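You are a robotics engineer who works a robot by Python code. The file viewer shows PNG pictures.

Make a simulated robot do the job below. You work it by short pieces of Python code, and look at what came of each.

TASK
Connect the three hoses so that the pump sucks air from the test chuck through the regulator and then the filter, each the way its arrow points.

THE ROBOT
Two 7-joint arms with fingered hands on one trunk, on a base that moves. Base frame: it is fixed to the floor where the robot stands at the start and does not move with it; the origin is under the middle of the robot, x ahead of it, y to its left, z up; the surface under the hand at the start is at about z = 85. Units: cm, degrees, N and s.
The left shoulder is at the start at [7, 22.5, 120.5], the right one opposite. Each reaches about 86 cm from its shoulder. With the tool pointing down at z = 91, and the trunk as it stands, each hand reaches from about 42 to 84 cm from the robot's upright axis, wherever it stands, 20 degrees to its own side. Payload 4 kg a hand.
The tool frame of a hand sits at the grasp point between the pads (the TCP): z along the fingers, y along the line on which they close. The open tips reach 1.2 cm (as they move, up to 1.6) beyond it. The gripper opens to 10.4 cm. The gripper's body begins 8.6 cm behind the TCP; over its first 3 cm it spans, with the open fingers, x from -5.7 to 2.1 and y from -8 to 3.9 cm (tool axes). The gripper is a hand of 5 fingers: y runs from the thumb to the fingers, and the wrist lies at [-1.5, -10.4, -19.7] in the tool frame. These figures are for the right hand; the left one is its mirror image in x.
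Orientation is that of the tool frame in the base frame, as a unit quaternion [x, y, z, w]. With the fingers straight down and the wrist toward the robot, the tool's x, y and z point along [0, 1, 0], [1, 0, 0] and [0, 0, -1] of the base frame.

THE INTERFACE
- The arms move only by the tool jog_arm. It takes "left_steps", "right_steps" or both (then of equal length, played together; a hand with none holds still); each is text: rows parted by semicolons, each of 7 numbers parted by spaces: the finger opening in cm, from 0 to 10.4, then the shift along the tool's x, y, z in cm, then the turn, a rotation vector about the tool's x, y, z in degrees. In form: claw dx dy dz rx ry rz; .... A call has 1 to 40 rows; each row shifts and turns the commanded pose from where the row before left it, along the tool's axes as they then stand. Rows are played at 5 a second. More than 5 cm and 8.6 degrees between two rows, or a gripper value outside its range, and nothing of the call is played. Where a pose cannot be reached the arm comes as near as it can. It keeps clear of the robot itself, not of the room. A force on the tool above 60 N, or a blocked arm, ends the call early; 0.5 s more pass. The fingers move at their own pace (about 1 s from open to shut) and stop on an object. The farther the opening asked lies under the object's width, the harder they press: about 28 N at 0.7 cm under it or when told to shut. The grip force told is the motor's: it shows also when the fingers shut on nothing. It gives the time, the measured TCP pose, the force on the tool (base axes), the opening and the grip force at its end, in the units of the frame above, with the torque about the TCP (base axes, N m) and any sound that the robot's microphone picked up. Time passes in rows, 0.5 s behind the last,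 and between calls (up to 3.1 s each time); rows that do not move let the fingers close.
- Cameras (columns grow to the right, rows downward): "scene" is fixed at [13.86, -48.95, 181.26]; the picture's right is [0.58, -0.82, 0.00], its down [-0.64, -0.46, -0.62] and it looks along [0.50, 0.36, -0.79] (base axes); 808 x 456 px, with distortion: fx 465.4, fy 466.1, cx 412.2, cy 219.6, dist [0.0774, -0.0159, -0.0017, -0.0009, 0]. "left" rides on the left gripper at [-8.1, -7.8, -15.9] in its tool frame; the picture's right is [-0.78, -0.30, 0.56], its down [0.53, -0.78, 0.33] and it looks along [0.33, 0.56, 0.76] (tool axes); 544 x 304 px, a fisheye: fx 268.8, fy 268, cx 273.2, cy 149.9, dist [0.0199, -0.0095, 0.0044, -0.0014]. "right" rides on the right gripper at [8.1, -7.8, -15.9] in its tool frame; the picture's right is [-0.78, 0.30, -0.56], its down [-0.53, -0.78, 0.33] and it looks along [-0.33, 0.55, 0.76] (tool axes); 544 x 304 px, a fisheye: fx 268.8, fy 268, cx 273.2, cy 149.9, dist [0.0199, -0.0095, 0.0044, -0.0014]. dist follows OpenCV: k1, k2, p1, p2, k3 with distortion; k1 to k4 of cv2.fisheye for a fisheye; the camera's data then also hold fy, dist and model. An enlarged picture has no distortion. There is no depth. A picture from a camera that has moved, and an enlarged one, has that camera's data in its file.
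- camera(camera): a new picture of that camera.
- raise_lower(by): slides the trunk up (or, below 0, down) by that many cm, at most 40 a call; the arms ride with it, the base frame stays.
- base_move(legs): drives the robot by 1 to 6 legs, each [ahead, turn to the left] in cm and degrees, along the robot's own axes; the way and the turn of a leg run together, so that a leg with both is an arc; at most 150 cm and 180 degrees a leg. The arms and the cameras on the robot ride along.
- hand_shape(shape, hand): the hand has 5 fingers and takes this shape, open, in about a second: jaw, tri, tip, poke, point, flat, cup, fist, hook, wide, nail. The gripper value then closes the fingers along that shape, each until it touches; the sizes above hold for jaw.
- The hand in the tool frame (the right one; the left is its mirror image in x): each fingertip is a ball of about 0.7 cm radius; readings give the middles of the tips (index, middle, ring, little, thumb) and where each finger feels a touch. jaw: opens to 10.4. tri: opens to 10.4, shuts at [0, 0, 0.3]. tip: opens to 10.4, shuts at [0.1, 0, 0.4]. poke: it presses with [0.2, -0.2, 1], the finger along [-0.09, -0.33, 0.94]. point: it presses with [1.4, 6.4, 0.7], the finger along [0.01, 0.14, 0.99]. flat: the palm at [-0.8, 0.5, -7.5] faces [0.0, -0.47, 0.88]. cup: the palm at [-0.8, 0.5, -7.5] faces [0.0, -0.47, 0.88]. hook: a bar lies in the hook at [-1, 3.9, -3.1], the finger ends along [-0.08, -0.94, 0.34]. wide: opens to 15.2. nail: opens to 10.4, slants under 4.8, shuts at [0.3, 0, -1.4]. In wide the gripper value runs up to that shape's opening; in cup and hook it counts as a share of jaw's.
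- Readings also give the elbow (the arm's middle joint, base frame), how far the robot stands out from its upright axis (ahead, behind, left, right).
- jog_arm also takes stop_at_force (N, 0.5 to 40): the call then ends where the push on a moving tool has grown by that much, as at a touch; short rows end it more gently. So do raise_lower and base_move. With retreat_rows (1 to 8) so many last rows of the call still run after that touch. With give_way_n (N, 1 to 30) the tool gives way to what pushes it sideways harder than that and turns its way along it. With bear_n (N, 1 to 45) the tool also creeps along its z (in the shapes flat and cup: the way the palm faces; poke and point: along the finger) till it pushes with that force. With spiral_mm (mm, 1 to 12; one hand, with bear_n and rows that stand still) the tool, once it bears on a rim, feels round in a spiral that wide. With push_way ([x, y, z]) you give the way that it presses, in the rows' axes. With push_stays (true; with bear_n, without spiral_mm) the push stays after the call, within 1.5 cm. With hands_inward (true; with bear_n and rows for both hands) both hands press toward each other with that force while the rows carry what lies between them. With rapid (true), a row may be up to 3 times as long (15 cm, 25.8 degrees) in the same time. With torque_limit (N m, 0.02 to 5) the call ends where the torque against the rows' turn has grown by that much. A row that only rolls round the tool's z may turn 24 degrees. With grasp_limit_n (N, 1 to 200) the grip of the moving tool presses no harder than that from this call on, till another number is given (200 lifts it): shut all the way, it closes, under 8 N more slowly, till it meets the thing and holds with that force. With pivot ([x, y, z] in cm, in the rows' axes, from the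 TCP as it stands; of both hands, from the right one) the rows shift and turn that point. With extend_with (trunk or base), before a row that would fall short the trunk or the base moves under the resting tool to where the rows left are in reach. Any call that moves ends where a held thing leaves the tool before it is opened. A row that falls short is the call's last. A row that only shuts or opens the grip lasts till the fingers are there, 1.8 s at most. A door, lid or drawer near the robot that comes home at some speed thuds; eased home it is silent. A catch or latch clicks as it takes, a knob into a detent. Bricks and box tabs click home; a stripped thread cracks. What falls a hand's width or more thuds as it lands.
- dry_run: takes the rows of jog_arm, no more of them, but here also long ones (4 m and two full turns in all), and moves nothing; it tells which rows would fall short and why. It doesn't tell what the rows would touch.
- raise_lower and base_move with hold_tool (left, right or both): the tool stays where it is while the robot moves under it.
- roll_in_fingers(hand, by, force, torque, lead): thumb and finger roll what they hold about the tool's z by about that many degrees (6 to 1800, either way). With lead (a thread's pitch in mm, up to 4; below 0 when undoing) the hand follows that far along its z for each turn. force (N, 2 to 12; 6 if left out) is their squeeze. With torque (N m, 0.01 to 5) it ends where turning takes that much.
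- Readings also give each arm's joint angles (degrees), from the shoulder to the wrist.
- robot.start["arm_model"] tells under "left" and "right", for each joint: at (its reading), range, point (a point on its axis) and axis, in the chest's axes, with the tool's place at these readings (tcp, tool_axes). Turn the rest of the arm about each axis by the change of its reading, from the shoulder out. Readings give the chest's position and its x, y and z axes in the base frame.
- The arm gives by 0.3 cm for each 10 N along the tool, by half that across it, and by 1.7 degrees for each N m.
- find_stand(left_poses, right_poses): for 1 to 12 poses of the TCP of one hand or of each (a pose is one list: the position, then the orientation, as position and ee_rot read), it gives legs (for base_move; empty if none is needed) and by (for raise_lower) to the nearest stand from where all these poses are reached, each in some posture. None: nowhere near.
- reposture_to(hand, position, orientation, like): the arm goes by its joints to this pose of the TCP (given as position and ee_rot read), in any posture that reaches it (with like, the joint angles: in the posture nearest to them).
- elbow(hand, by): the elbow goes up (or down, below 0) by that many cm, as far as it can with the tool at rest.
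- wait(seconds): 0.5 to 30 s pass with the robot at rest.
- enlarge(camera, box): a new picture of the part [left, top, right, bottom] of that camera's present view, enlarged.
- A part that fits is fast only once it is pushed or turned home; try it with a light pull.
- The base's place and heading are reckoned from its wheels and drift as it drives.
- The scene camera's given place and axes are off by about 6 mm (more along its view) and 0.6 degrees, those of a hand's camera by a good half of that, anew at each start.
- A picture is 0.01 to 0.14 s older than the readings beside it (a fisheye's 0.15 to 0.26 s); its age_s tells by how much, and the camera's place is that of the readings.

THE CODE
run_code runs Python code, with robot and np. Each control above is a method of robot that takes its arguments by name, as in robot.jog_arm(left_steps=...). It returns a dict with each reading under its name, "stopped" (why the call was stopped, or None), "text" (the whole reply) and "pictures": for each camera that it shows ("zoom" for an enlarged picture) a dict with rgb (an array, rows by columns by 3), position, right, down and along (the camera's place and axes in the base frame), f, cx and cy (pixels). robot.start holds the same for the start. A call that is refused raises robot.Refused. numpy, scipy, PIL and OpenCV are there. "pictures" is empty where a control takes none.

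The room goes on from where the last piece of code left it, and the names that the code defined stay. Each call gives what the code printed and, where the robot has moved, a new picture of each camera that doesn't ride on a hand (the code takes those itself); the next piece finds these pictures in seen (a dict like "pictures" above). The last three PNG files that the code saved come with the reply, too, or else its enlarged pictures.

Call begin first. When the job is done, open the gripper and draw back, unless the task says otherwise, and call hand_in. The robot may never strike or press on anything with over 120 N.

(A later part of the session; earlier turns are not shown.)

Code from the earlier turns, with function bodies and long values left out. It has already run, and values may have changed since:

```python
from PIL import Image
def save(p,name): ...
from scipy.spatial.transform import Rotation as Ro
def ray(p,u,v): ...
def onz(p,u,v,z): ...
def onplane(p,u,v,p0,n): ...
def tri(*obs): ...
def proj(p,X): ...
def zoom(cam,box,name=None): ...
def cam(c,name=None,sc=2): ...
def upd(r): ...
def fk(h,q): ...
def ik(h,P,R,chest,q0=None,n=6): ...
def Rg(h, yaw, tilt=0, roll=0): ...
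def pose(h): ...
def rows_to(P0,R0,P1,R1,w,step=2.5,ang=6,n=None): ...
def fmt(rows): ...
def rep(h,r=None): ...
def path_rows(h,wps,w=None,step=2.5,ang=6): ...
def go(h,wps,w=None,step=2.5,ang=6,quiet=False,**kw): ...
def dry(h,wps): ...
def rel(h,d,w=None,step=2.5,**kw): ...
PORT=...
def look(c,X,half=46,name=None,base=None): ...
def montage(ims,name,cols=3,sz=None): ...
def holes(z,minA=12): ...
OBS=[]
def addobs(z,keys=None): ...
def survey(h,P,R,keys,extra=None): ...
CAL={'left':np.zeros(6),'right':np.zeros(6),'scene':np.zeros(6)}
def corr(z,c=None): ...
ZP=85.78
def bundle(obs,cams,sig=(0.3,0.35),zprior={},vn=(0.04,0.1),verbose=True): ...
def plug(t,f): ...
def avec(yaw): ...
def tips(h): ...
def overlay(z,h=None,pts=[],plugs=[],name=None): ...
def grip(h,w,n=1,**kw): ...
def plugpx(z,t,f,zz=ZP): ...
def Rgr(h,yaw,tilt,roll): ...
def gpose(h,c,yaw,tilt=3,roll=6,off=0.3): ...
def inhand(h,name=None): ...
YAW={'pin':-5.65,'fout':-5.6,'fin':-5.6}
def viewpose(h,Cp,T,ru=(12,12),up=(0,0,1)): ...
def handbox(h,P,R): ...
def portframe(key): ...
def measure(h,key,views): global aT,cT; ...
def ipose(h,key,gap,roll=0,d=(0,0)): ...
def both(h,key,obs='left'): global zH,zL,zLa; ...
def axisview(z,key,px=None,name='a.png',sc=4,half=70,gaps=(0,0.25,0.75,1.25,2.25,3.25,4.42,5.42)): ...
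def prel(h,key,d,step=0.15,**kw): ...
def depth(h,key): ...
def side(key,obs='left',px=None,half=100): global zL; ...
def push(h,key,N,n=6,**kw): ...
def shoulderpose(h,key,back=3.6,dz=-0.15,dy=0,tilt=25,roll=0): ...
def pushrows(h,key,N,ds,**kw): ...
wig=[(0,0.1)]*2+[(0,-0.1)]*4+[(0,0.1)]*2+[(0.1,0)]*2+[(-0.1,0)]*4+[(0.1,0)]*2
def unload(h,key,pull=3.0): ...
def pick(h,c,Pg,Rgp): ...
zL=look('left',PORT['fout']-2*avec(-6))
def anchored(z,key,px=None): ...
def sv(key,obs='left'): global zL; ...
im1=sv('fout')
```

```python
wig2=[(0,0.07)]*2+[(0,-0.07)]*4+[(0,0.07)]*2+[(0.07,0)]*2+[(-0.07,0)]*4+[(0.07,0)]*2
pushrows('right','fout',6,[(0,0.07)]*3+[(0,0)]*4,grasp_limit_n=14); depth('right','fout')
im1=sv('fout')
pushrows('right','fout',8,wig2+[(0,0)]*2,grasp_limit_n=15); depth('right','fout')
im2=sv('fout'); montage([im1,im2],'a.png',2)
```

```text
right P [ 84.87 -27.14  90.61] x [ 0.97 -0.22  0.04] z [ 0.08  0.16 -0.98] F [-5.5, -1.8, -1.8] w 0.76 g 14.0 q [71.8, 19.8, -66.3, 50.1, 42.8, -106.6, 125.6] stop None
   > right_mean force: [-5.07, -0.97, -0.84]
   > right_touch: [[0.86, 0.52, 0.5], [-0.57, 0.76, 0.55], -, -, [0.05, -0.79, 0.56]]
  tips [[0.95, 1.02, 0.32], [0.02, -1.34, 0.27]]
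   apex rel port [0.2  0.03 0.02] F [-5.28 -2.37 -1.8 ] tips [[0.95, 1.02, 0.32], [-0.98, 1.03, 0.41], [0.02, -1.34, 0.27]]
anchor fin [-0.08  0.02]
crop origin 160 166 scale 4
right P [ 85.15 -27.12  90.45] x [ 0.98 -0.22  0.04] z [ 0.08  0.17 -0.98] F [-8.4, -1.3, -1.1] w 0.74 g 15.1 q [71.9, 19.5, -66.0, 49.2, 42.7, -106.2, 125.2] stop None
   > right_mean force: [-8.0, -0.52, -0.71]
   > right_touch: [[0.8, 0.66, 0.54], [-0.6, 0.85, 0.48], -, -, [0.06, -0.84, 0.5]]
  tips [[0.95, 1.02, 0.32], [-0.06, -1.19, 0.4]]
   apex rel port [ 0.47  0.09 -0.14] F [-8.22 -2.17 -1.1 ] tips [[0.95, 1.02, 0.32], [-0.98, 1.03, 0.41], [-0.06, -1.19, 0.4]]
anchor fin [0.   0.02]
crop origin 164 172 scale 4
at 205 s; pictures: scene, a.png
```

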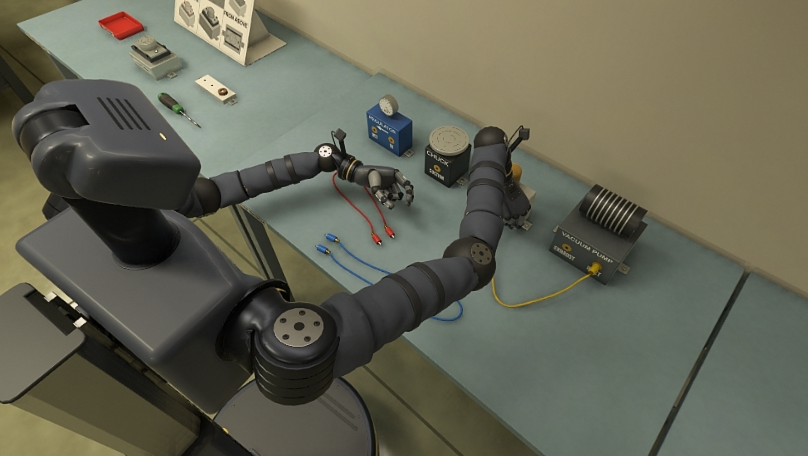

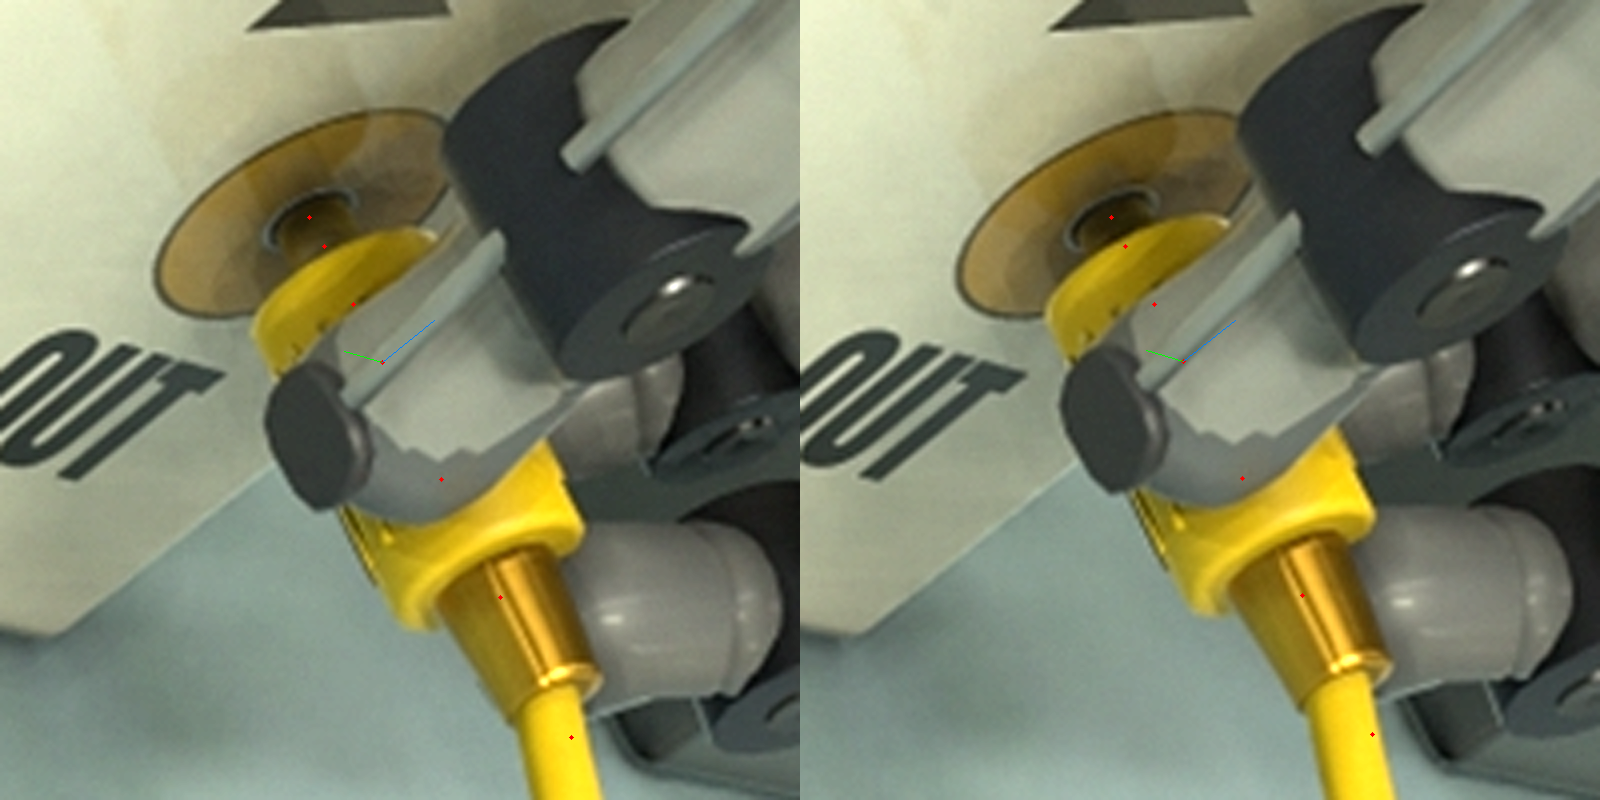

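```python
pushrows('right','fout',11,wig2+[(0,0)]*2,grasp_limit_n=18); depth('right','fout')
im1=sv('fout')
unload('right','fout',pull=1.5)
im2=sv('fout'); montage([im1,im2],'a.png',2)
```

```text
right P [ 85.29 -27.15  90.61] x [ 0.97 -0.22  0.04] z [ 0.08  0.17 -0.98] F [-10.1, -1.0, -1.2] w 0.77 g 18.5 q [72.1, 19.0, -65.9, 48.2, 42.5, -105.9, 124.7] stop None
   > right_mean force: [-9.87, -0.39, -0.36]
   > right_touch: [[0.66, 0.65, 0.52], [-0.76, 0.79, 0.5], -, -, [-0.02, -0.68, 0.42]]
  tips [[0.78, 0.93, 0.37], [-0.06, -1.19, 0.4]]
   apex rel port [0.62 0.06 0.02] F [-9.94 -2.05 -1.2 ] tips [[0.78, 0.93, 0.37], [-0.92, 1.07, 0.33], [-0.06, -1.19, 0.4]]
anchor fin [-0.01  0.01]
crop origin 163 172 scale 4
  F [-10.38  -1.51  -0.64] g 18.4
  F [-5.77 -0.73 -0.1 ] g 11.7
  F [-1.46  0.65 -0.25] g 7.9
  F [1.91 0.58 0.35] g 12.1
anchor fin [ 0.07 -0.07]
crop origin 164 168 scale 4
at 214 s; pictures: scene, a.png
```

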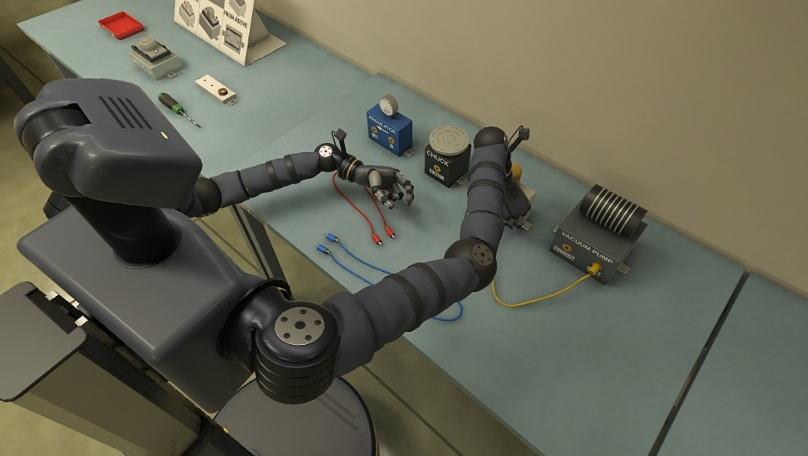

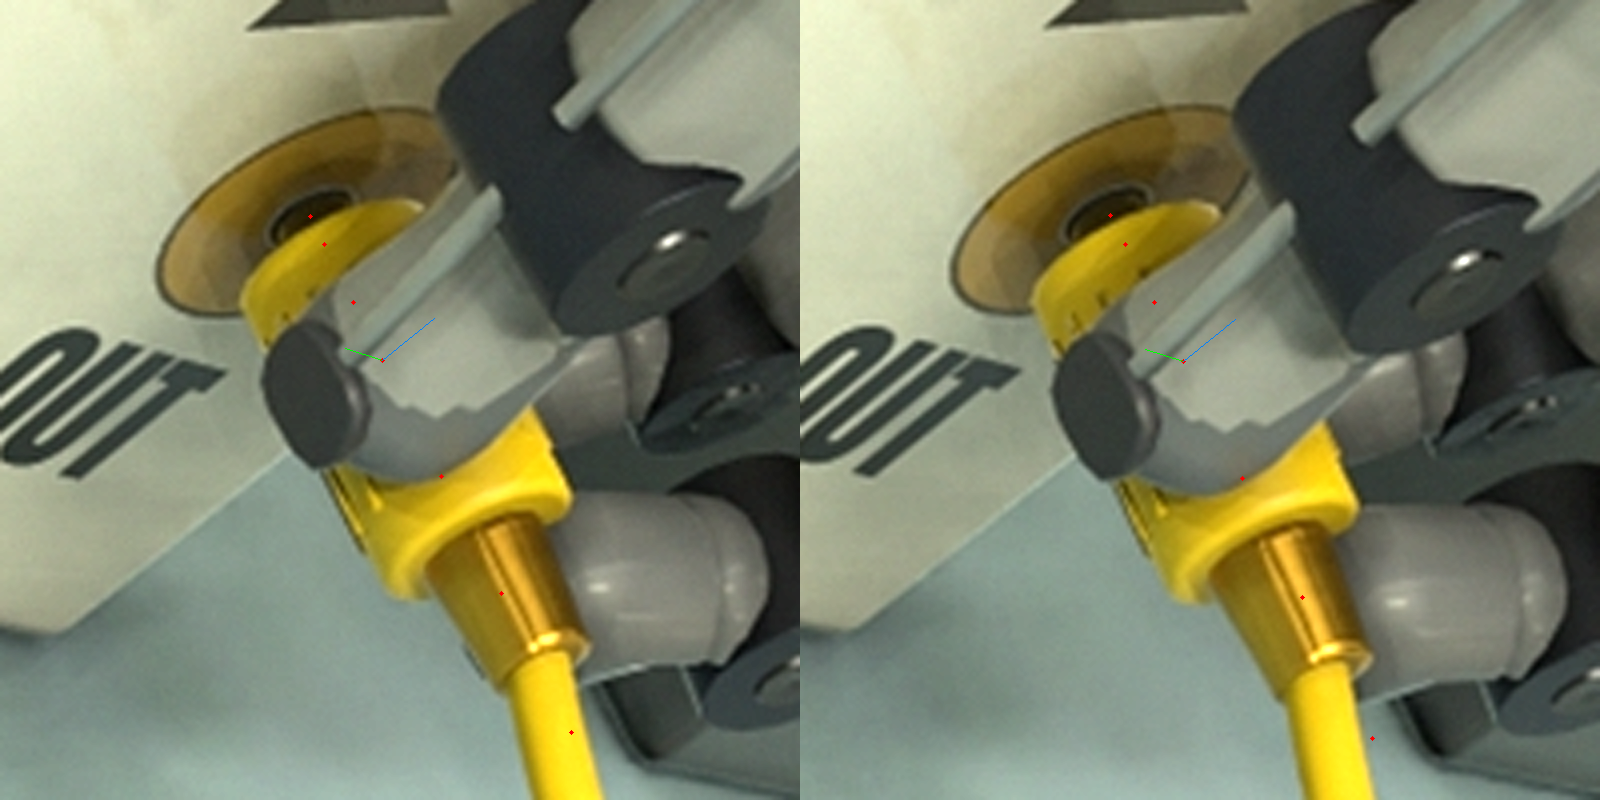

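```python
def regrip(h,key,roll=0,tilt=25):
    prel(h,key,(0.06,0,0),quiet=True)
    grip(h,3.2)
    prel(h,key,(-0.6,0,0.5),step=0.5,quiet=True)
    Ps,Rs=shoulderpose(h,key,back=3.5,dz=-0.05,roll=roll,tilt=tilt)
    P,R=pose(h); a=avec(YAW[key])
    go(h,[(P-1.5*a+[0,0,3],None),(Ps-4*Rs[:,2]*[0,1,0]+[0,0,4.5],Rs)],step=1,ang=5,quiet=True)
    upd(robot.hand_shape(shape='tip',hand=h)); grip(h,3.2,n=3)
    z=look(h,PORT[key]-2*a)
    overlay(z,h,plugs=[(PORT[key]-1.54*a,a)],name='a.png')
    return z
z=regrip('right','fout',roll=0)
Image.fromarray(sv('fout')).save('b.png')
```

```text
right P [ 85.24 -27.08  90.57] x [ 0.98 -0.21  0.04] z [ 0.07  0.17 -0.98] F [0.2, 0.0, 0.1] w 3.07 g 0.2 q [71.7, 19.8, -65.6, 50.0, 42.5, -106.5, 125.3] stop None
   > right_mean force: [0.06, -0.02, 0.11]
   tips [[0.94, 2.32, 0.45], [-0.69, 2.2, 0.37], [-2.29, -0.79, -5.55], [-3.6, -0.89, -6.15], [0.0, -2.37, 0.36]]
right P [ 83.63 -26.59  94.71] x [ 0.9  -0.1   0.42] z [ 0.42 -0.04 -0.91] F [-0.1, -0.1, 0.0] w 3.34 g 0.1 q [67.9, 29.3, -71.0, 81.7, 28.1, -110.2, 143.5] stop None
   > right_mean force: [0.3, 0.19, -0.11]
   tips [[-0.02, 2.31, 0.39], [-0.92, -0.37, -4.65], [-2.44, -0.72, -5.61], [-3.64, -0.79, -6.19], [0.0, -2.32, 0.31]]
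anchor fin [ 0.07 -0.06]
crop origin 164 168 scale 4
at 223 s; pictures: scene, a.png, b.png
```

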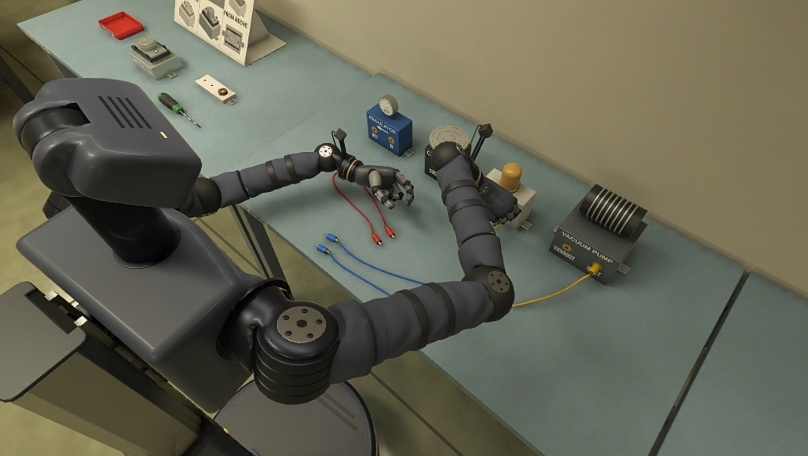

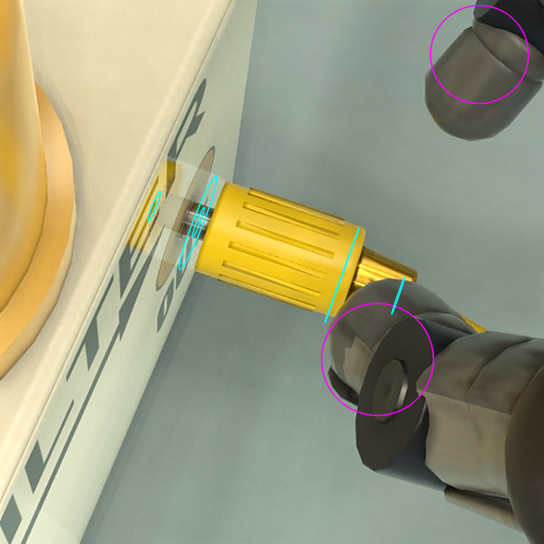

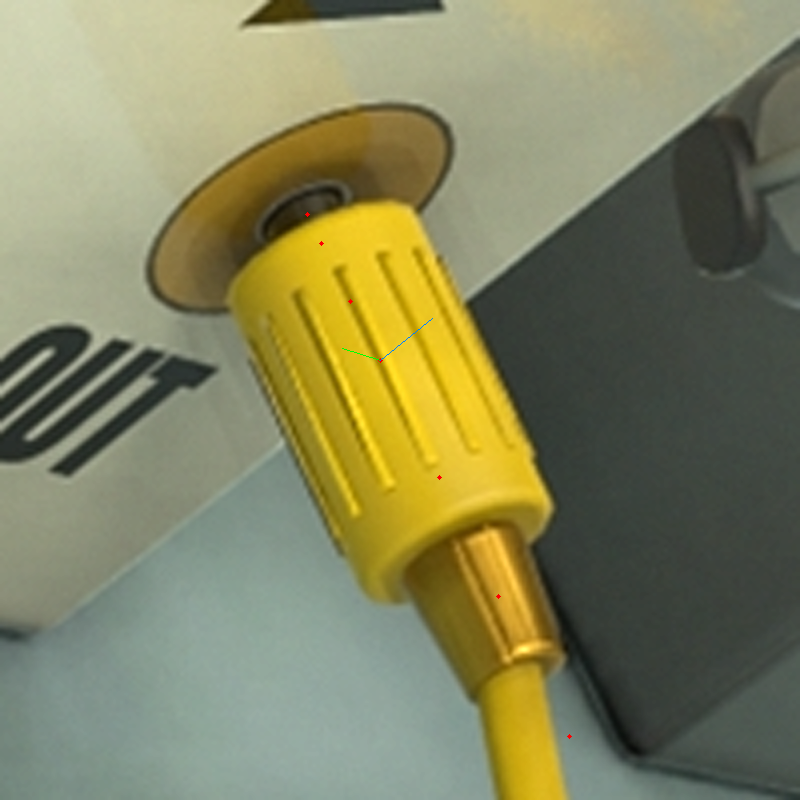

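```python
def home(h,key,back=3.6,dz=-0.1,dy=0,roll=0,tilt=25,obs='left',N=22):
    s=1 if h=='right' else -1
    Ps,Rs=shoulderpose(h,key,back=back,dz=dz,dy=dy,roll=roll,tilt=tilt)
    r=go(h,[(Ps,Rs)],step=0.7,stop_at_force=3)
    if r['stopped']: return
    grip(h,0,n=3,grasp_limit_n=8)
    ims=[look(h,PORT[key]-2*avec(YAW[key]))]
    r=pushrows(h,key,12,[(0,0)]*4+[(0.05*s,0)]*3+[(0,0)]*2,grasp_limit_n=18)
    r=pushrows(h,key,N,[(0.05*s,0)]*4+[(0,0)]*4,grasp_limit_n=25)
    ims.append(look(h,PORT[key]-2*avec(YAW[key])))
    if 'snap' not in r['text']:
        r=pushrows(h,key,N,wig+[(0,0)]*3)
        ims.append(look(h,PORT[key]-2*avec(YAW[key])))
    montage(ims,'a.png',3)
home('right','fout')
Image.fromarray(sv('fout')).save('b.png')
```

```text
right P [ 83.7  -26.71  90.27] x [ 0.9  -0.09  0.43] z [ 0.43 -0.05 -0.9 ] F [-0.5, -0.2, 0.2] w 3.42 g 0.1 q [63.9, 28.5, -72.0, 79.1, 25.1, -106.1, 145.4] stop None
right P [ 83.65 -26.75  90.29] x [ 0.9  -0.09  0.43] z [ 0.43 -0.05 -0.9 ] F [-1.3, -1.3, -0.2] w 0.54 g 8.0 q [63.9, 28.5, -72.0, 79.2, 25.1, -106.2, 145.4] stop None
   > right_mean force: [-0.41, -0.32, 0.11]
   > right_touch: [[0.21, 0.32, 0.51], -, -, -, [0.03, -0.3, 0.42]]
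   tips [[0.21, 0.86, 0.38], [-0.93, -0.23, -5.48], [-2.46, -0.65, -6.24], [-3.59, -0.69, -6.79], [0.05, -0.88, 0.2]]
right P [ 83.78 -26.71  90.32] x [ 0.9  -0.1   0.42] z [ 0.42 -0.05 -0.91] F [-11.6, -1.1, 0.9] w 0.09 g 5.3 q [64.2, 27.6, -71.9, 77.2, 25.1, -105.7, 144.7] stop None
   > right_mean force: [-10.71, -1.25, 1.08]
   > right_touch: [[0.31, 0.73, 0.7], -, -, -, [-0.18, -0.33, 0.52]]
  tips [[0.05, 1.03, 0.47], [-0.17, -0.78, 0.4]]
right P [ 84.25 -26.57  90.36] x [ 0.9  -0.1   0.42] z [ 0.42 -0.05 -0.91] F [-20.7, -2.6, 2.6] w 0.08 g 5.1 q [64.5, 26.7, -71.9, 75.4, 25.1, -105.5, 144.2] stop None
   > right_mean force: [-20.33, -1.54, 1.5]
   > right_touch: [[0.29, 0.91, 0.71], -, -, -, [-0.13, -0.18, 0.6]]
  tips [[0.13, 1.1, 0.53], [-0.21, -0.69, 0.12]]
right P [ 84.4  -26.59  90.45] x [ 0.9  -0.1   0.42] z [ 0.42 -0.06 -0.91] F [-21.7, -0.5, 4.7] w 0.0 g 5.1 q [64.6, 26.3, -71.6, 74.6, 24.9, -105.3, 143.7] stop None
   > right_mean force: [-21.86, -0.81, 4.2]
   > right_touch: [[0.26, 1.01, 0.69], -, -, -, [-0.19, -0.09, 0.55]]
   > heard: snap
  tips [[-0.06, 1.19, 0.54], [-0.17, -0.52, 0.38]]
anchor fin [ 0.07 -0.02]
crop origin 168 170 scale 4
at 236 s; pictures: scene, a.png, b.png
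```

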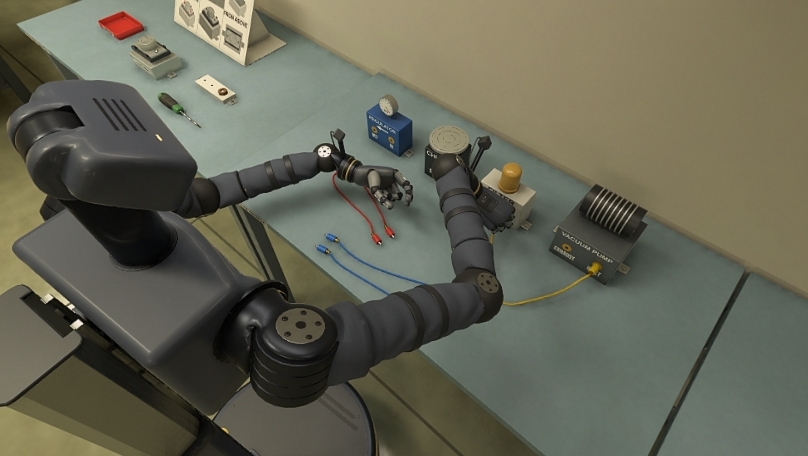

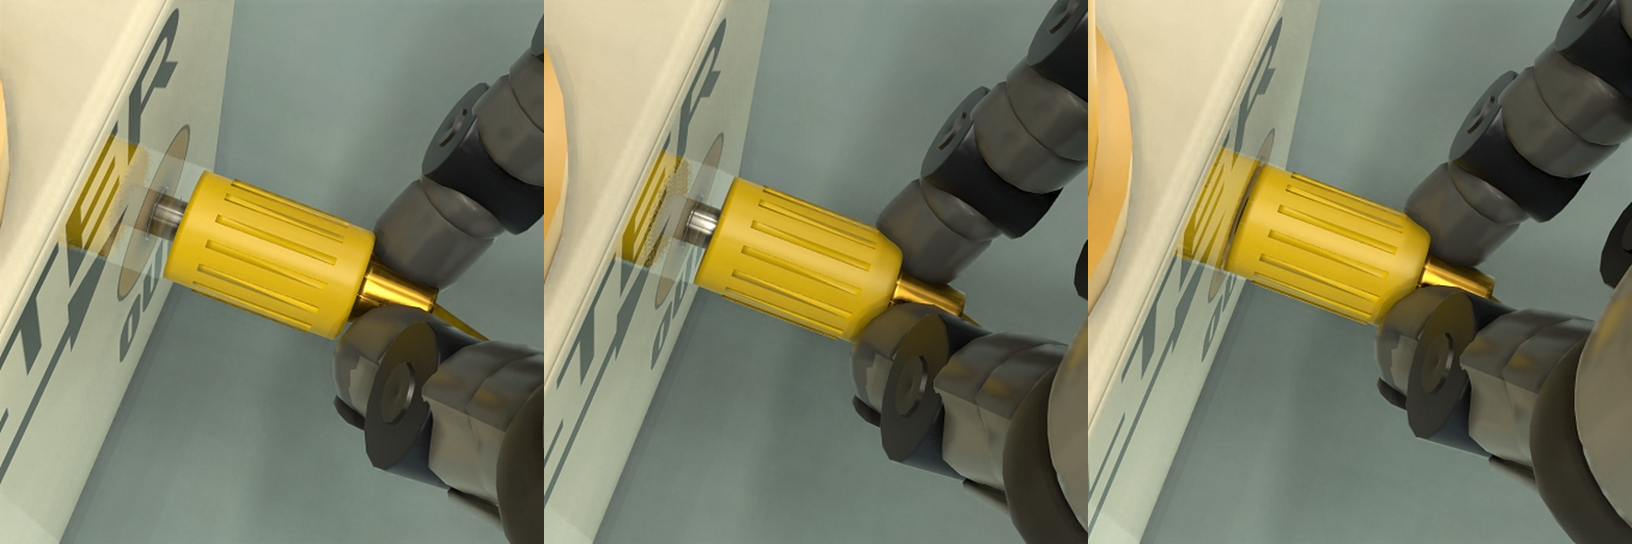

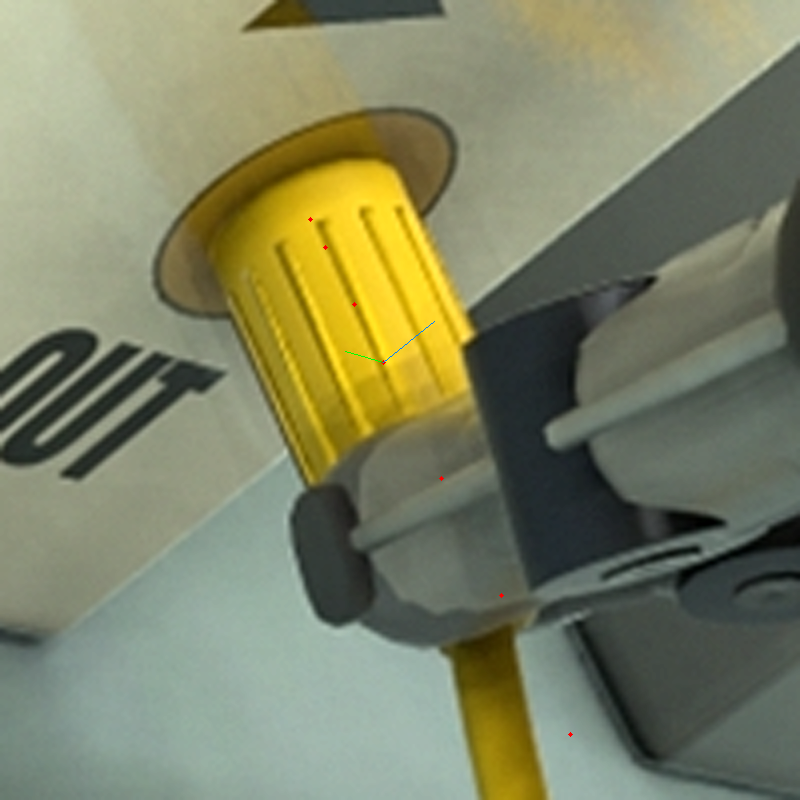

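```python
def finish(h,key):
    unload(h,key)
    prel(h,key,(0.06,0,0),quiet=True)
    grip(h,3.2)
    prel(h,key,(-0.7,0,4.5),step=1)
    return look(h,PORT[key]-2*avec(YAW[key]),name='a.png')
finish('right','fout')
def ikb(h,P,R,base,zc=120.5,q0=None,n=2):
    x,y,th=base; Rb=Ro.from_euler('z',th,degrees=True).as_matrix()
    o=ik(h,Rb.T@(np.array(P)-[x,y,0]),Rb.T@R,np.array([0,0,zc]),q0=q0,n=n)
    o.sort(key=lambda a:(a[0]>0.1,-a[2])); return float(o[0][0]),o[0][1].astype(int).tolist(),o[0][2]
qL=[60,20,-50,60,25,-100,110]
for base in [(22,0,0),(24,0,-15),(24,0,-25),(22,-12,0),(22,-10,-10)]:
    print(base)
    for nm,P,yaw,t,ro in [('chuck',(88,-3.8,90.6),4,2,-15),('chuck',(88,-3.8,90.6),4,2,-30),('chuckS',(86.5,-3.7,90.3),-4,25,-20),('rin',(90,12.6,90.6),4,2,-15),('rout',(90,19,90.6),4,2,-15),('r1',(64,-3,86.2),-114,3,0)]:
        print('   ',nm,ro,ikb('left',P,Rg('left',yaw,t,ro),base,q0=qL,n=1))
```

```text
F [-21.98  -3.19   3.89] g 5.6
  F [-15.44  -2.19   2.56] g 5.1
  F [-9.11 -1.74  1.43] g 4.5
  F [-2.41 -1.18  1.52] g 4.7
  F [-0.9  -0.81  0.52] g 5.3
  F [ 1.48 -0.75  0.8 ] g 5.2
  F [ 2.98 -0.57  0.81] g 5.2
right P [ 83.95 -26.77  90.55] x [ 0.9  -0.09  0.42] z [ 0.42 -0.05 -0.91] F [-0.8, -0.1, -0.5] w 2.99 g 0.0 q [63.8, 28.0, -71.0, 78.2, 24.6, -106.1, 144.1] stop None
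   > right_mean force: [0.83, -0.25, 0.42]
   tips [[-0.05, 2.29, 0.56], [-0.93, -0.3, -4.69], [-2.45, -0.67, -5.53], [-3.64, -0.79, -6.22], [-0.05, -2.36, 0.26]]
right P [ 83.23 -26.7   95.06] x [ 0.9  -0.09  0.42] z [ 0.42 -0.05 -0.91] F [0.5, -0.3, 0.3] w 3.0 g 0.0 q [66.4, 29.4, -68.5, 83.1, 26.0, -111.8, 142.2] stop None
(22, 0, 0)
    chuck -15 (1.37, [82, -23, -90, 11, 67, -94, 130], 0)
    chuck -30 (0.0, [81, -9, -87, 31, 76, -89, 135], 14)
    chuckS -20 (0.0, [66, -3, -70, 62, 32, -99, 154], 16)
    rin -15 (0.0, [83, 5, -93, 39, 70, -95, 130], 20)
    rout -15 (0.0, [79, 14, -81, 47, 59, -98, 126], 17)
    r1 0 (0.0, [47, 23, -76, 119, 22, -83, 62], 25)
(24, 0, -15)
    chuck -15 (0.0, [83, 13, -94, 58, 76, -101, 155], 14)
    chuck -30 (0.0, [64, 19, -57, 69, 53, -107, 149], 8)
    chuckS -20 (0.0, [49, 13, -48, 87, 15, -115, 151], 0)
    rin -15 (0.0, [87, 36, -100, 73, 77, -96, 148], 19)
    rout -15 (0.0, [78, 45, -85, 77, 67, -101, 141], 14)
    r1 0 (0.0, [43, 40, -76, 133, 17, -88, 75], 11)
(24, 0, -25)
    chuck -15 (0.0, [82, 30, -92, 73, 77, -103, 162], 10)
    chuck -30 (0.0, [64, 37, -62, 82, 64, -104, 158], 11)
    chuckS -20 (0.0, [50, 31, -53, 97, 30, -115, 164], 0)
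    rin -15 (0.0, [85, 54, -98, 85, 76, -97, 152], 18)
    rout -15 (0.0, [70, 62, -77, 87, 66, -102, 143], 13)
    r1 0 (0.0, [37, 51, -72, 140, 14, -89, 81], 4)
(22, -12, 0)
    chuck -15 (0.0, [84, 2, -97, 43, 75, -96, 137], 19)
    chuck -30 (0.0, [76, 12, -77, 54, 67, -94, 135], 21)
    chuckS -20 (0.0, [59, 14, -61, 80, 28, -102, 146], 13)
    rin -15 (0.0, [77, 20, -77, 49, 56, -98, 122], 17)
    rout -15 (0.0, [78, 27, -81, 49, 59, -94, 117], 21)
    r1 0 (0.0, [45, 47, -72, 129, 28, -71, 57], 15)
(22, -10, -10)
    chuck -15 (0.0, [78, 18, -83, 59, 65, -104, 144], 11)
    chuck -30 (0.0, [68, 25, -63, 68, 59, -102, 141], 13)
    chuckS -20 (0.0, [40, 9, -28, 89, -2, -112, 128], 3)
    rin -15 (0.0, [76, 37, -80, 65, 62, -100, 131], 15)
    rout -15 (0.0, [77, 44, -81, 65, 63, -97, 125], 18)
    r1 0 (0.0, [39, 55, -69, 135, 24, -73, 65], 9)
at 247 s; pictures: scene, a.png
```

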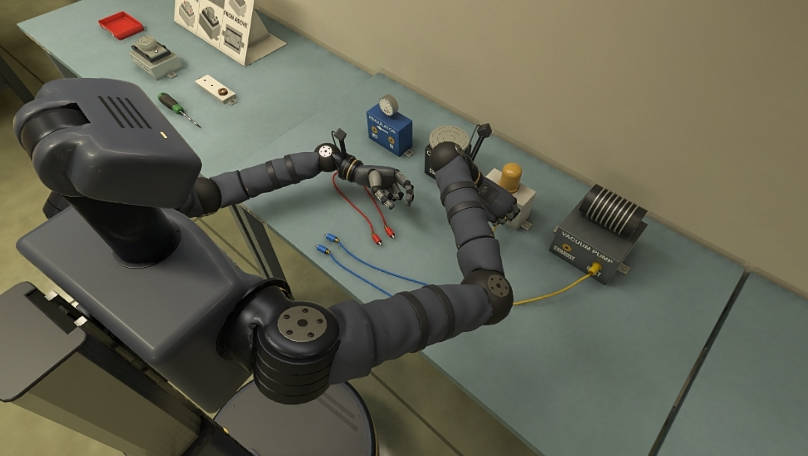

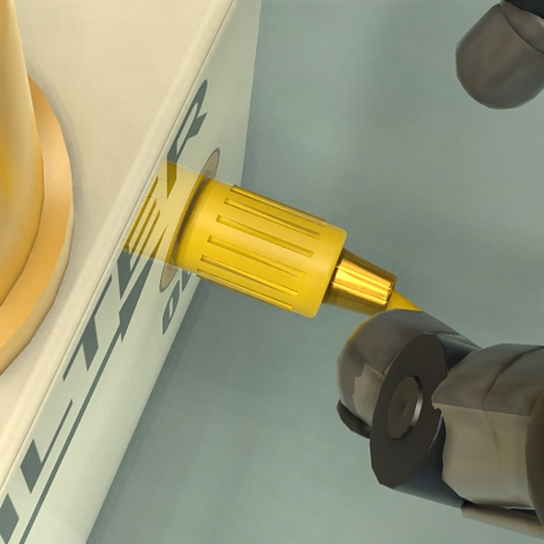

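```python
P,R=pose('right')
wpR=[(P+[-5,0,5],None),((70,-40,104),Rg('right',80))]
dry('right',wpR); go('right',wpR)
Pl,Rl=pose('left')
wpL=[(Pl+[-2,3,8],None),((66,6,104),Rg('left',-90))]
dry('left',wpL); go('left',wpL)
r=upd(robot.base_move(legs=[[0,-10],[4.5,0]])); print(r['stopped'],r['robot x, y, heading']); rep('left'); rep('right')
cam('left','a.png');
```

```text
every row is in reach
right fingertips at the last pose, as now bent (base frame): [[72.3, -40.3, 103.5], [69.5, -40.7, 108.7], [68.9, -42.2, 109.6], [68.6, -43.3, 110.2], [67.6, -39.5, 103.7]]
right P [ 70.15 -39.83 103.96] x [0.18 0.98 0.  ] z [ 0.  0. -1.] F [0.3, -0.4, -0.2] w 3.0 g 0.0 q [88.6, 80.7, -83.6, 113.9, 65.4, -68.3, 47.5] stop None
every row is in reach
left fingertips at the last pose, as now bent (base frame): [[68.2, 5.2, 103.6], [68.2, 7.0, 103.6], [65.3, 8.6, 109.6], [65.1, 9.7, 110.2], [63.7, 6.1, 103.7]]
left P [ 66.08   6.   104.16] x [-0.01  1.   -0.  ] z [ 0.  0. -1.] F [-0.1, 0.0, 0.7] w 2.99 g 0.1 q [79.8, 30.8, -74.3, 123.6, -129.8, 101.7, -96.9] stop None
None [22.54, -0.62, -10.0]
left P [ 71.11  -3.17 103.85] x [ 0.18  0.98 -0.  ] z [-0. -0. -1.] F [0.5, -0.4, -0.6] w 2.99 g 0.1 q [79.7, 31.1, -74.2, 123.7, -129.6, 101.3, -97.3] stop None
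right P [ 67.22 -49.12 103.75] x [ 0.35  0.94 -0.  ] z [-0.  0. -1.] F [0.0, 0.7, -0.8] w 3.0 g 0.0 q [88.8, 80.7, -84.0, 113.9, 65.3, -68.1, 47.6] stop None
at 257 s; pictures: scene, a.png
```

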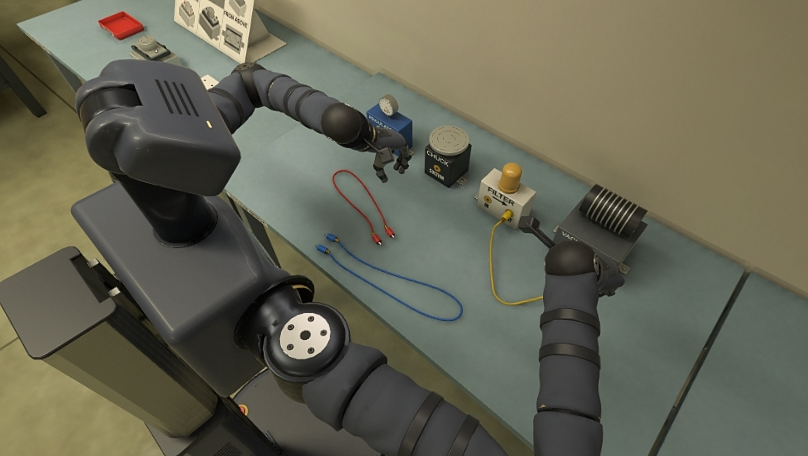

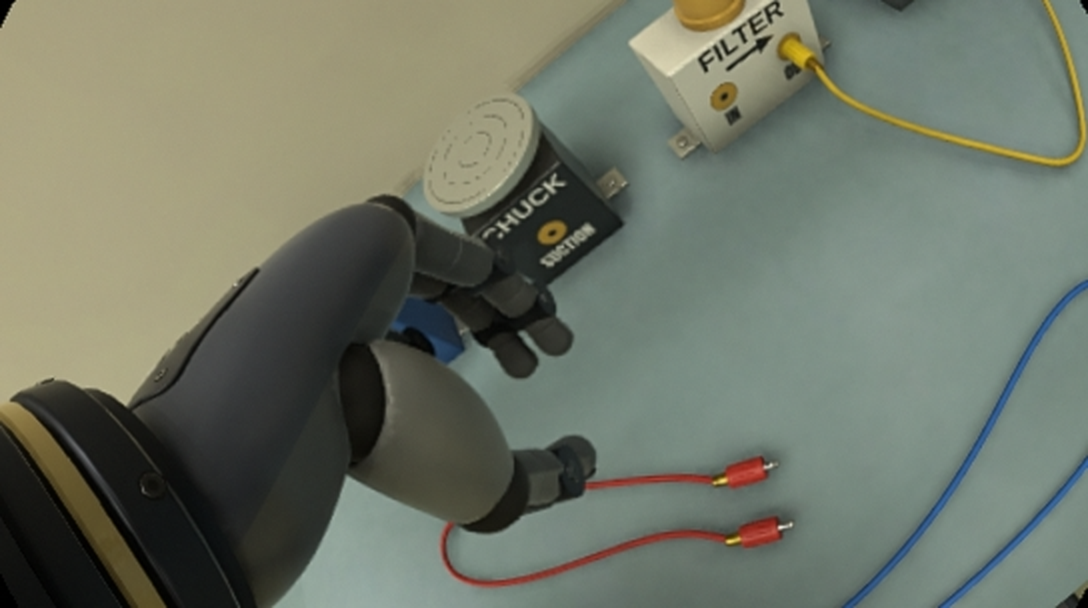

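```python
OBS1=OBS; OBS=[]; YV=[]
PORT.update(chuck=np.array([89.7,-4,90.]),rin=np.array([91.5,12.8,90]),rout=np.array([92,19.3,90]))
RP=(66,-3.5,ZP)
allz=[]
for P,yaw,t in [((71,-3,103),-100,0),((74,6,96),-100,0),((76,20,97),-80,5),((76,14,97),-50,15),((72,6,98),-15,25),((66,0,95),-75,0)]:
    p,o=survey('left',np.array(P),Rg('left',yaw,t),['fin','chuck','rin','rout'],RP); allz.append(p); rep('left')
montage(allz,'a.png',2); montage(YV,'b.png',3)
print([(o[0],o[2].round()) for o in OBS])
```

```text
left P [ 70.74  -2.97 103.17] x [ 0.18  0.98 -0.  ] z [ 0. -0. -1.] F [1.2, -0.7, 0.9] w 2.99 g 0.1 q [79.6, 31.4, -74.2, 124.2, -129.7, 101.3, -97.2] stop None
left P [74.14  6.1  95.91] x [0.17 0.99 0.  ] z [ 0.01  0.   -1.  ] F [0.9, 0.7, 0.5] w 2.99 g 0.0 q [70.8, 49.6, -78.0, 126.2, -137.7, 85.2, -105.0] stop None
left P [75.86 19.96 97.16] x [-0.17  0.98 -0.09] z [ 0.01 -0.09 -1.  ] F [0.1, 0.6, 0.0] w 2.99 g 0.1 q [67.2, 72.3, -72.4, 128.2, -132.9, 77.6, -100.1] stop None
left P [75.99 13.96 96.87] x [-0.62  0.74 -0.26] z [ 0.17 -0.2  -0.97] F [-0.6, 0.2, 0.9] w 2.99 g 0.0 q [65.2, 54.9, -71.8, 128.2, -142.3, 102.6, -61.4] stop None
left P [71.96  5.99 98.1 ] x [-0.88  0.24 -0.42] z [ 0.41 -0.11 -0.91] F [0.2, -0.2, 0.8] w 2.99 g 0.0 q [93.1, 27.5, -104.5, 121.8, -116.7, 115.3, 5.2] stop None
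left P [66.1   0.19 94.93] x [-0.26  0.97 -0.01] z [-0.   -0.01 -1.  ] F [-0.2, 0.0, 0.2] w 2.99 g 0.3 q [105.3, 21.0, -118.3, 128.9, -120.4, 89.4, -43.0] stop None
[('fin', array([241., 296.])), ('chuck', array([267., 280.])), ('chuck', array([251., 288.])), ('chuck', array([229., 238.])), ('rin', array([252., 292.])), ('rout', array([261., 276.])), ('chuck', array([229., 285.])), ('rin', array([258., 291.])), ('rout', array([271., 279.])), ('chuck', array([220., 247.])), ('rin', array([244., 306.])), ('rout', array([ 89., 172.])), ('rin', array([412., 440.])), ('rout', array([249., 298.])), ('chuck', array([257., 128.])), ('rout', array([144., 369.])), ('rin', array([288., 290.])), ('rout', array([291., 288.])), ('rin', array([432., 211.]))]
at 270 s; pictures: scene, a.png, b.png
```

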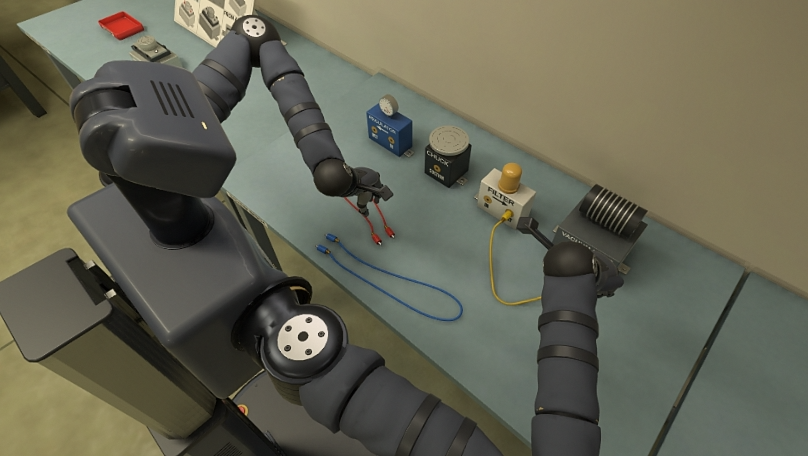

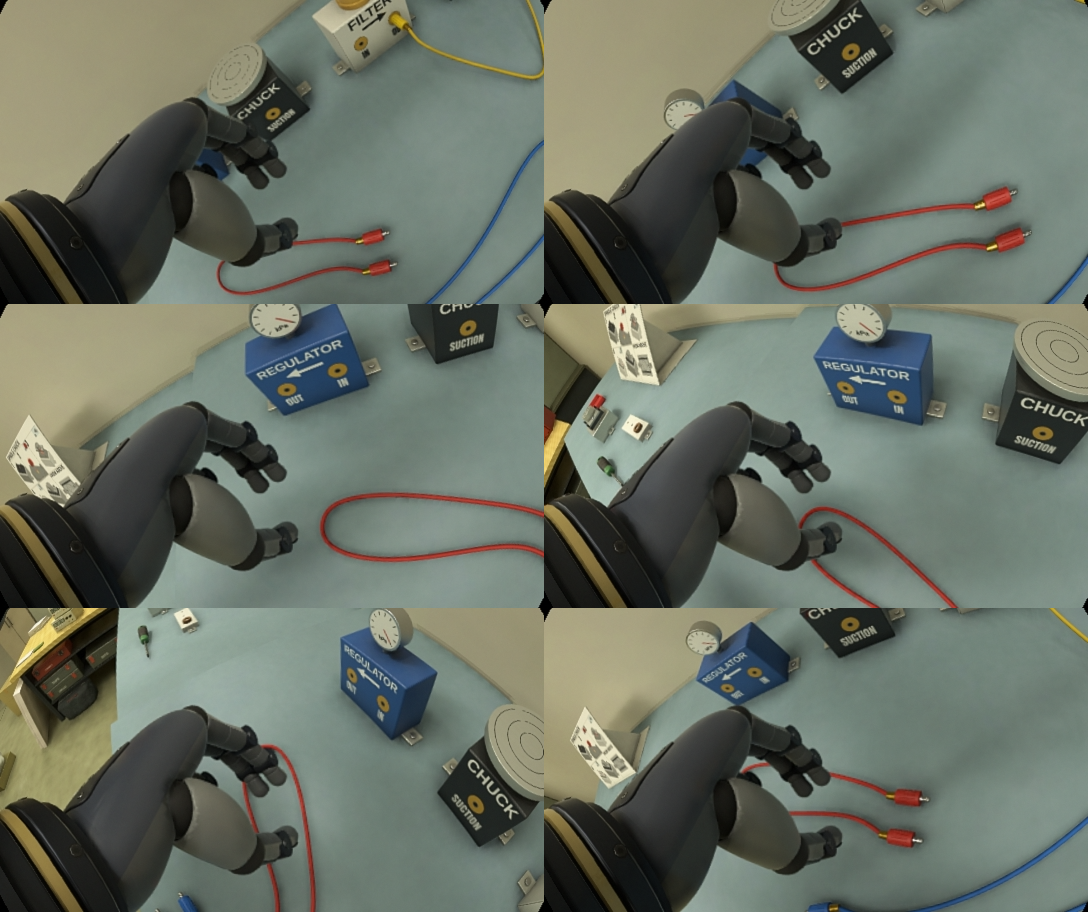

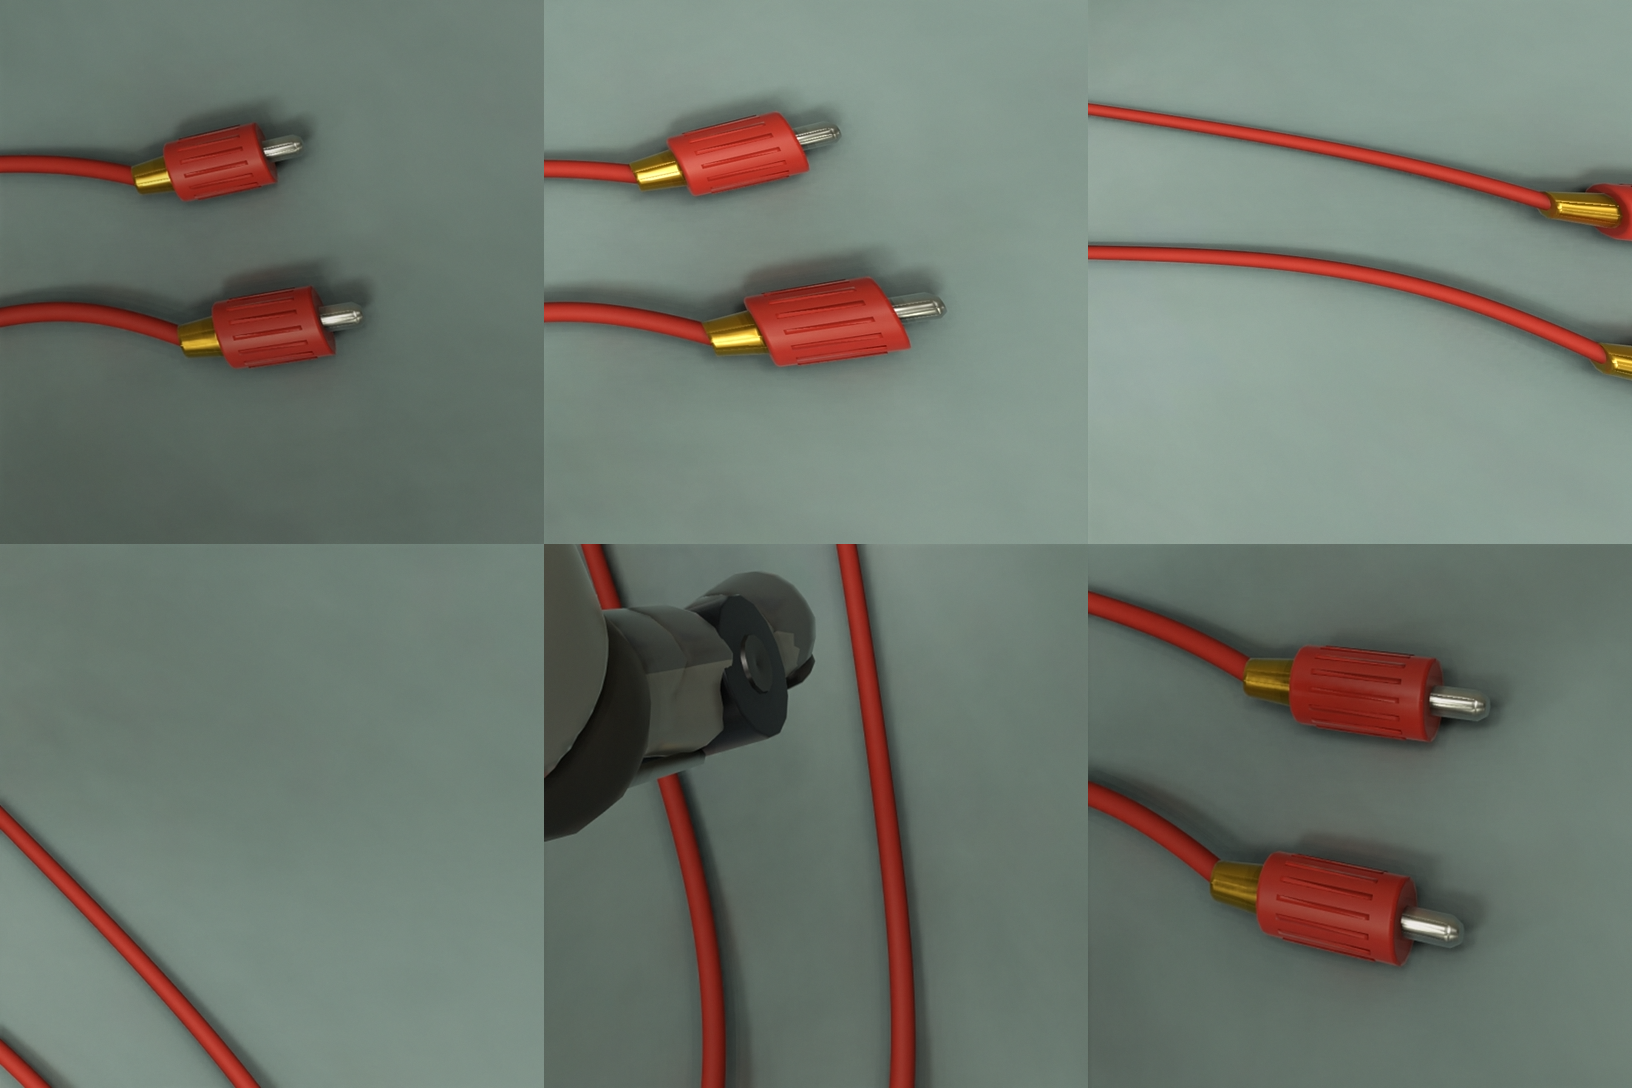

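```python
PO=[]
for i,d in {0:[(292,145),(136,181),(352,315),(182,341)],1:[(286,132),(92,177),(388,305),(165,339)],5:[(386,162),(158,134),(358,387),(127,338)]}.items():
    for k,c in zip(['r2t','r2f','r1t','r1f'],d): PO.append((k,YV[i],np.array(c,float),None))
ob=[o for o in OBS if o[0]!='fin']+PO
zp={k:ZP for k in ['r1t','r1f','r2t','r2f']}
C,X=bundle(ob,['left'],zprior=zp,vn=(0.07,0.1))
zp.update(chuck=90.0,rin=90.0,rout=90.0)
C,X=bundle(ob,['left'],zprior=zp,vn=(0.07,0.1))
CAL.update(C)
for k in X:
    if k in PORT: PORT[k]=X[k]
d=PORT['rout']-PORT['rin']; print(np.degrees(np.arctan2(-d[0],d[1])),np.linalg.norm(d))
o=[o for o in OBS if o[0]=='fin'][0]; print('fin now',onz(corr(o[1]),*o[2],90.0),PORT['fin'])
print(plug(X['r1t'],X['r1f']),plug(X['r2t'],X['r2f']))
d=PORT['rin']-PORT['fin']; print(np.degrees(np.arctan2(-d[0],d[1])))
ch=[o[1] for o in OBS if o[0]=='chuck']; montage(ch,'a.png',3)
```

```text
rms cm 0.009973621408777075 chi2 15.095563319874715 dof 43
left [ 0.18 -0.05  0.46  0.01  0.14  0.13] [0.12 0.13 0.17 0.2  0.21 0.24]
chuck [89.8  -4.18 89.87] [0.14 0.11 0.16]
r1f [64.95 -1.02 85.77] [0.09 0.1  0.04]
r1t [63.45 -4.86 85.78] [0.1  0.1  0.04]
r2f [68.56 -2.45 85.79] [0.09 0.09 0.04]
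r2t [67.06 -6.3  85.78] [0.1  0.1  0.04]
rin [91.52 12.48 89.91] [0.15 0.11 0.18]
rout [92.2  19.06 89.92] [0.18 0.13 0.21]
rms cm 0.010754882540675926 chi2 15.779685869658366 dof 46
left [ 0.15 -0.03  0.38  0.08  0.15  0.08] [0.1  0.12 0.12 0.18 0.14 0.23]
chuck [89.76 -4.19 89.99] [0.12 0.11 0.04]
r1f [64.94 -1.02 85.77] [0.09 0.1  0.04]
r1t [63.43 -4.87 85.79] [0.1  0.1  0.04]
r2f [68.55 -2.45 85.8 ] [0.09 0.09 0.04]
r2t [67.05 -6.31 85.78] [0.1  0.1  0.04]
rin [91.49 12.47 90.  ] [0.12 0.1  0.03]
rout [92.17 19.05 90.  ] [0.14 0.11 0.04]
-5.939037632053577 6.618974263210872
fin now [ 87.91 -20.74  90.  ] [ 87.99 -20.52  90.  ]
(array([64.15, -3.04, 85.78]), np.float64(-111.33394785969762)) (array([67.76, -4.47, 85.78]), np.float64(-111.29069043180934))
-6.059418622606041
at 270 s; pictures: a.png
```

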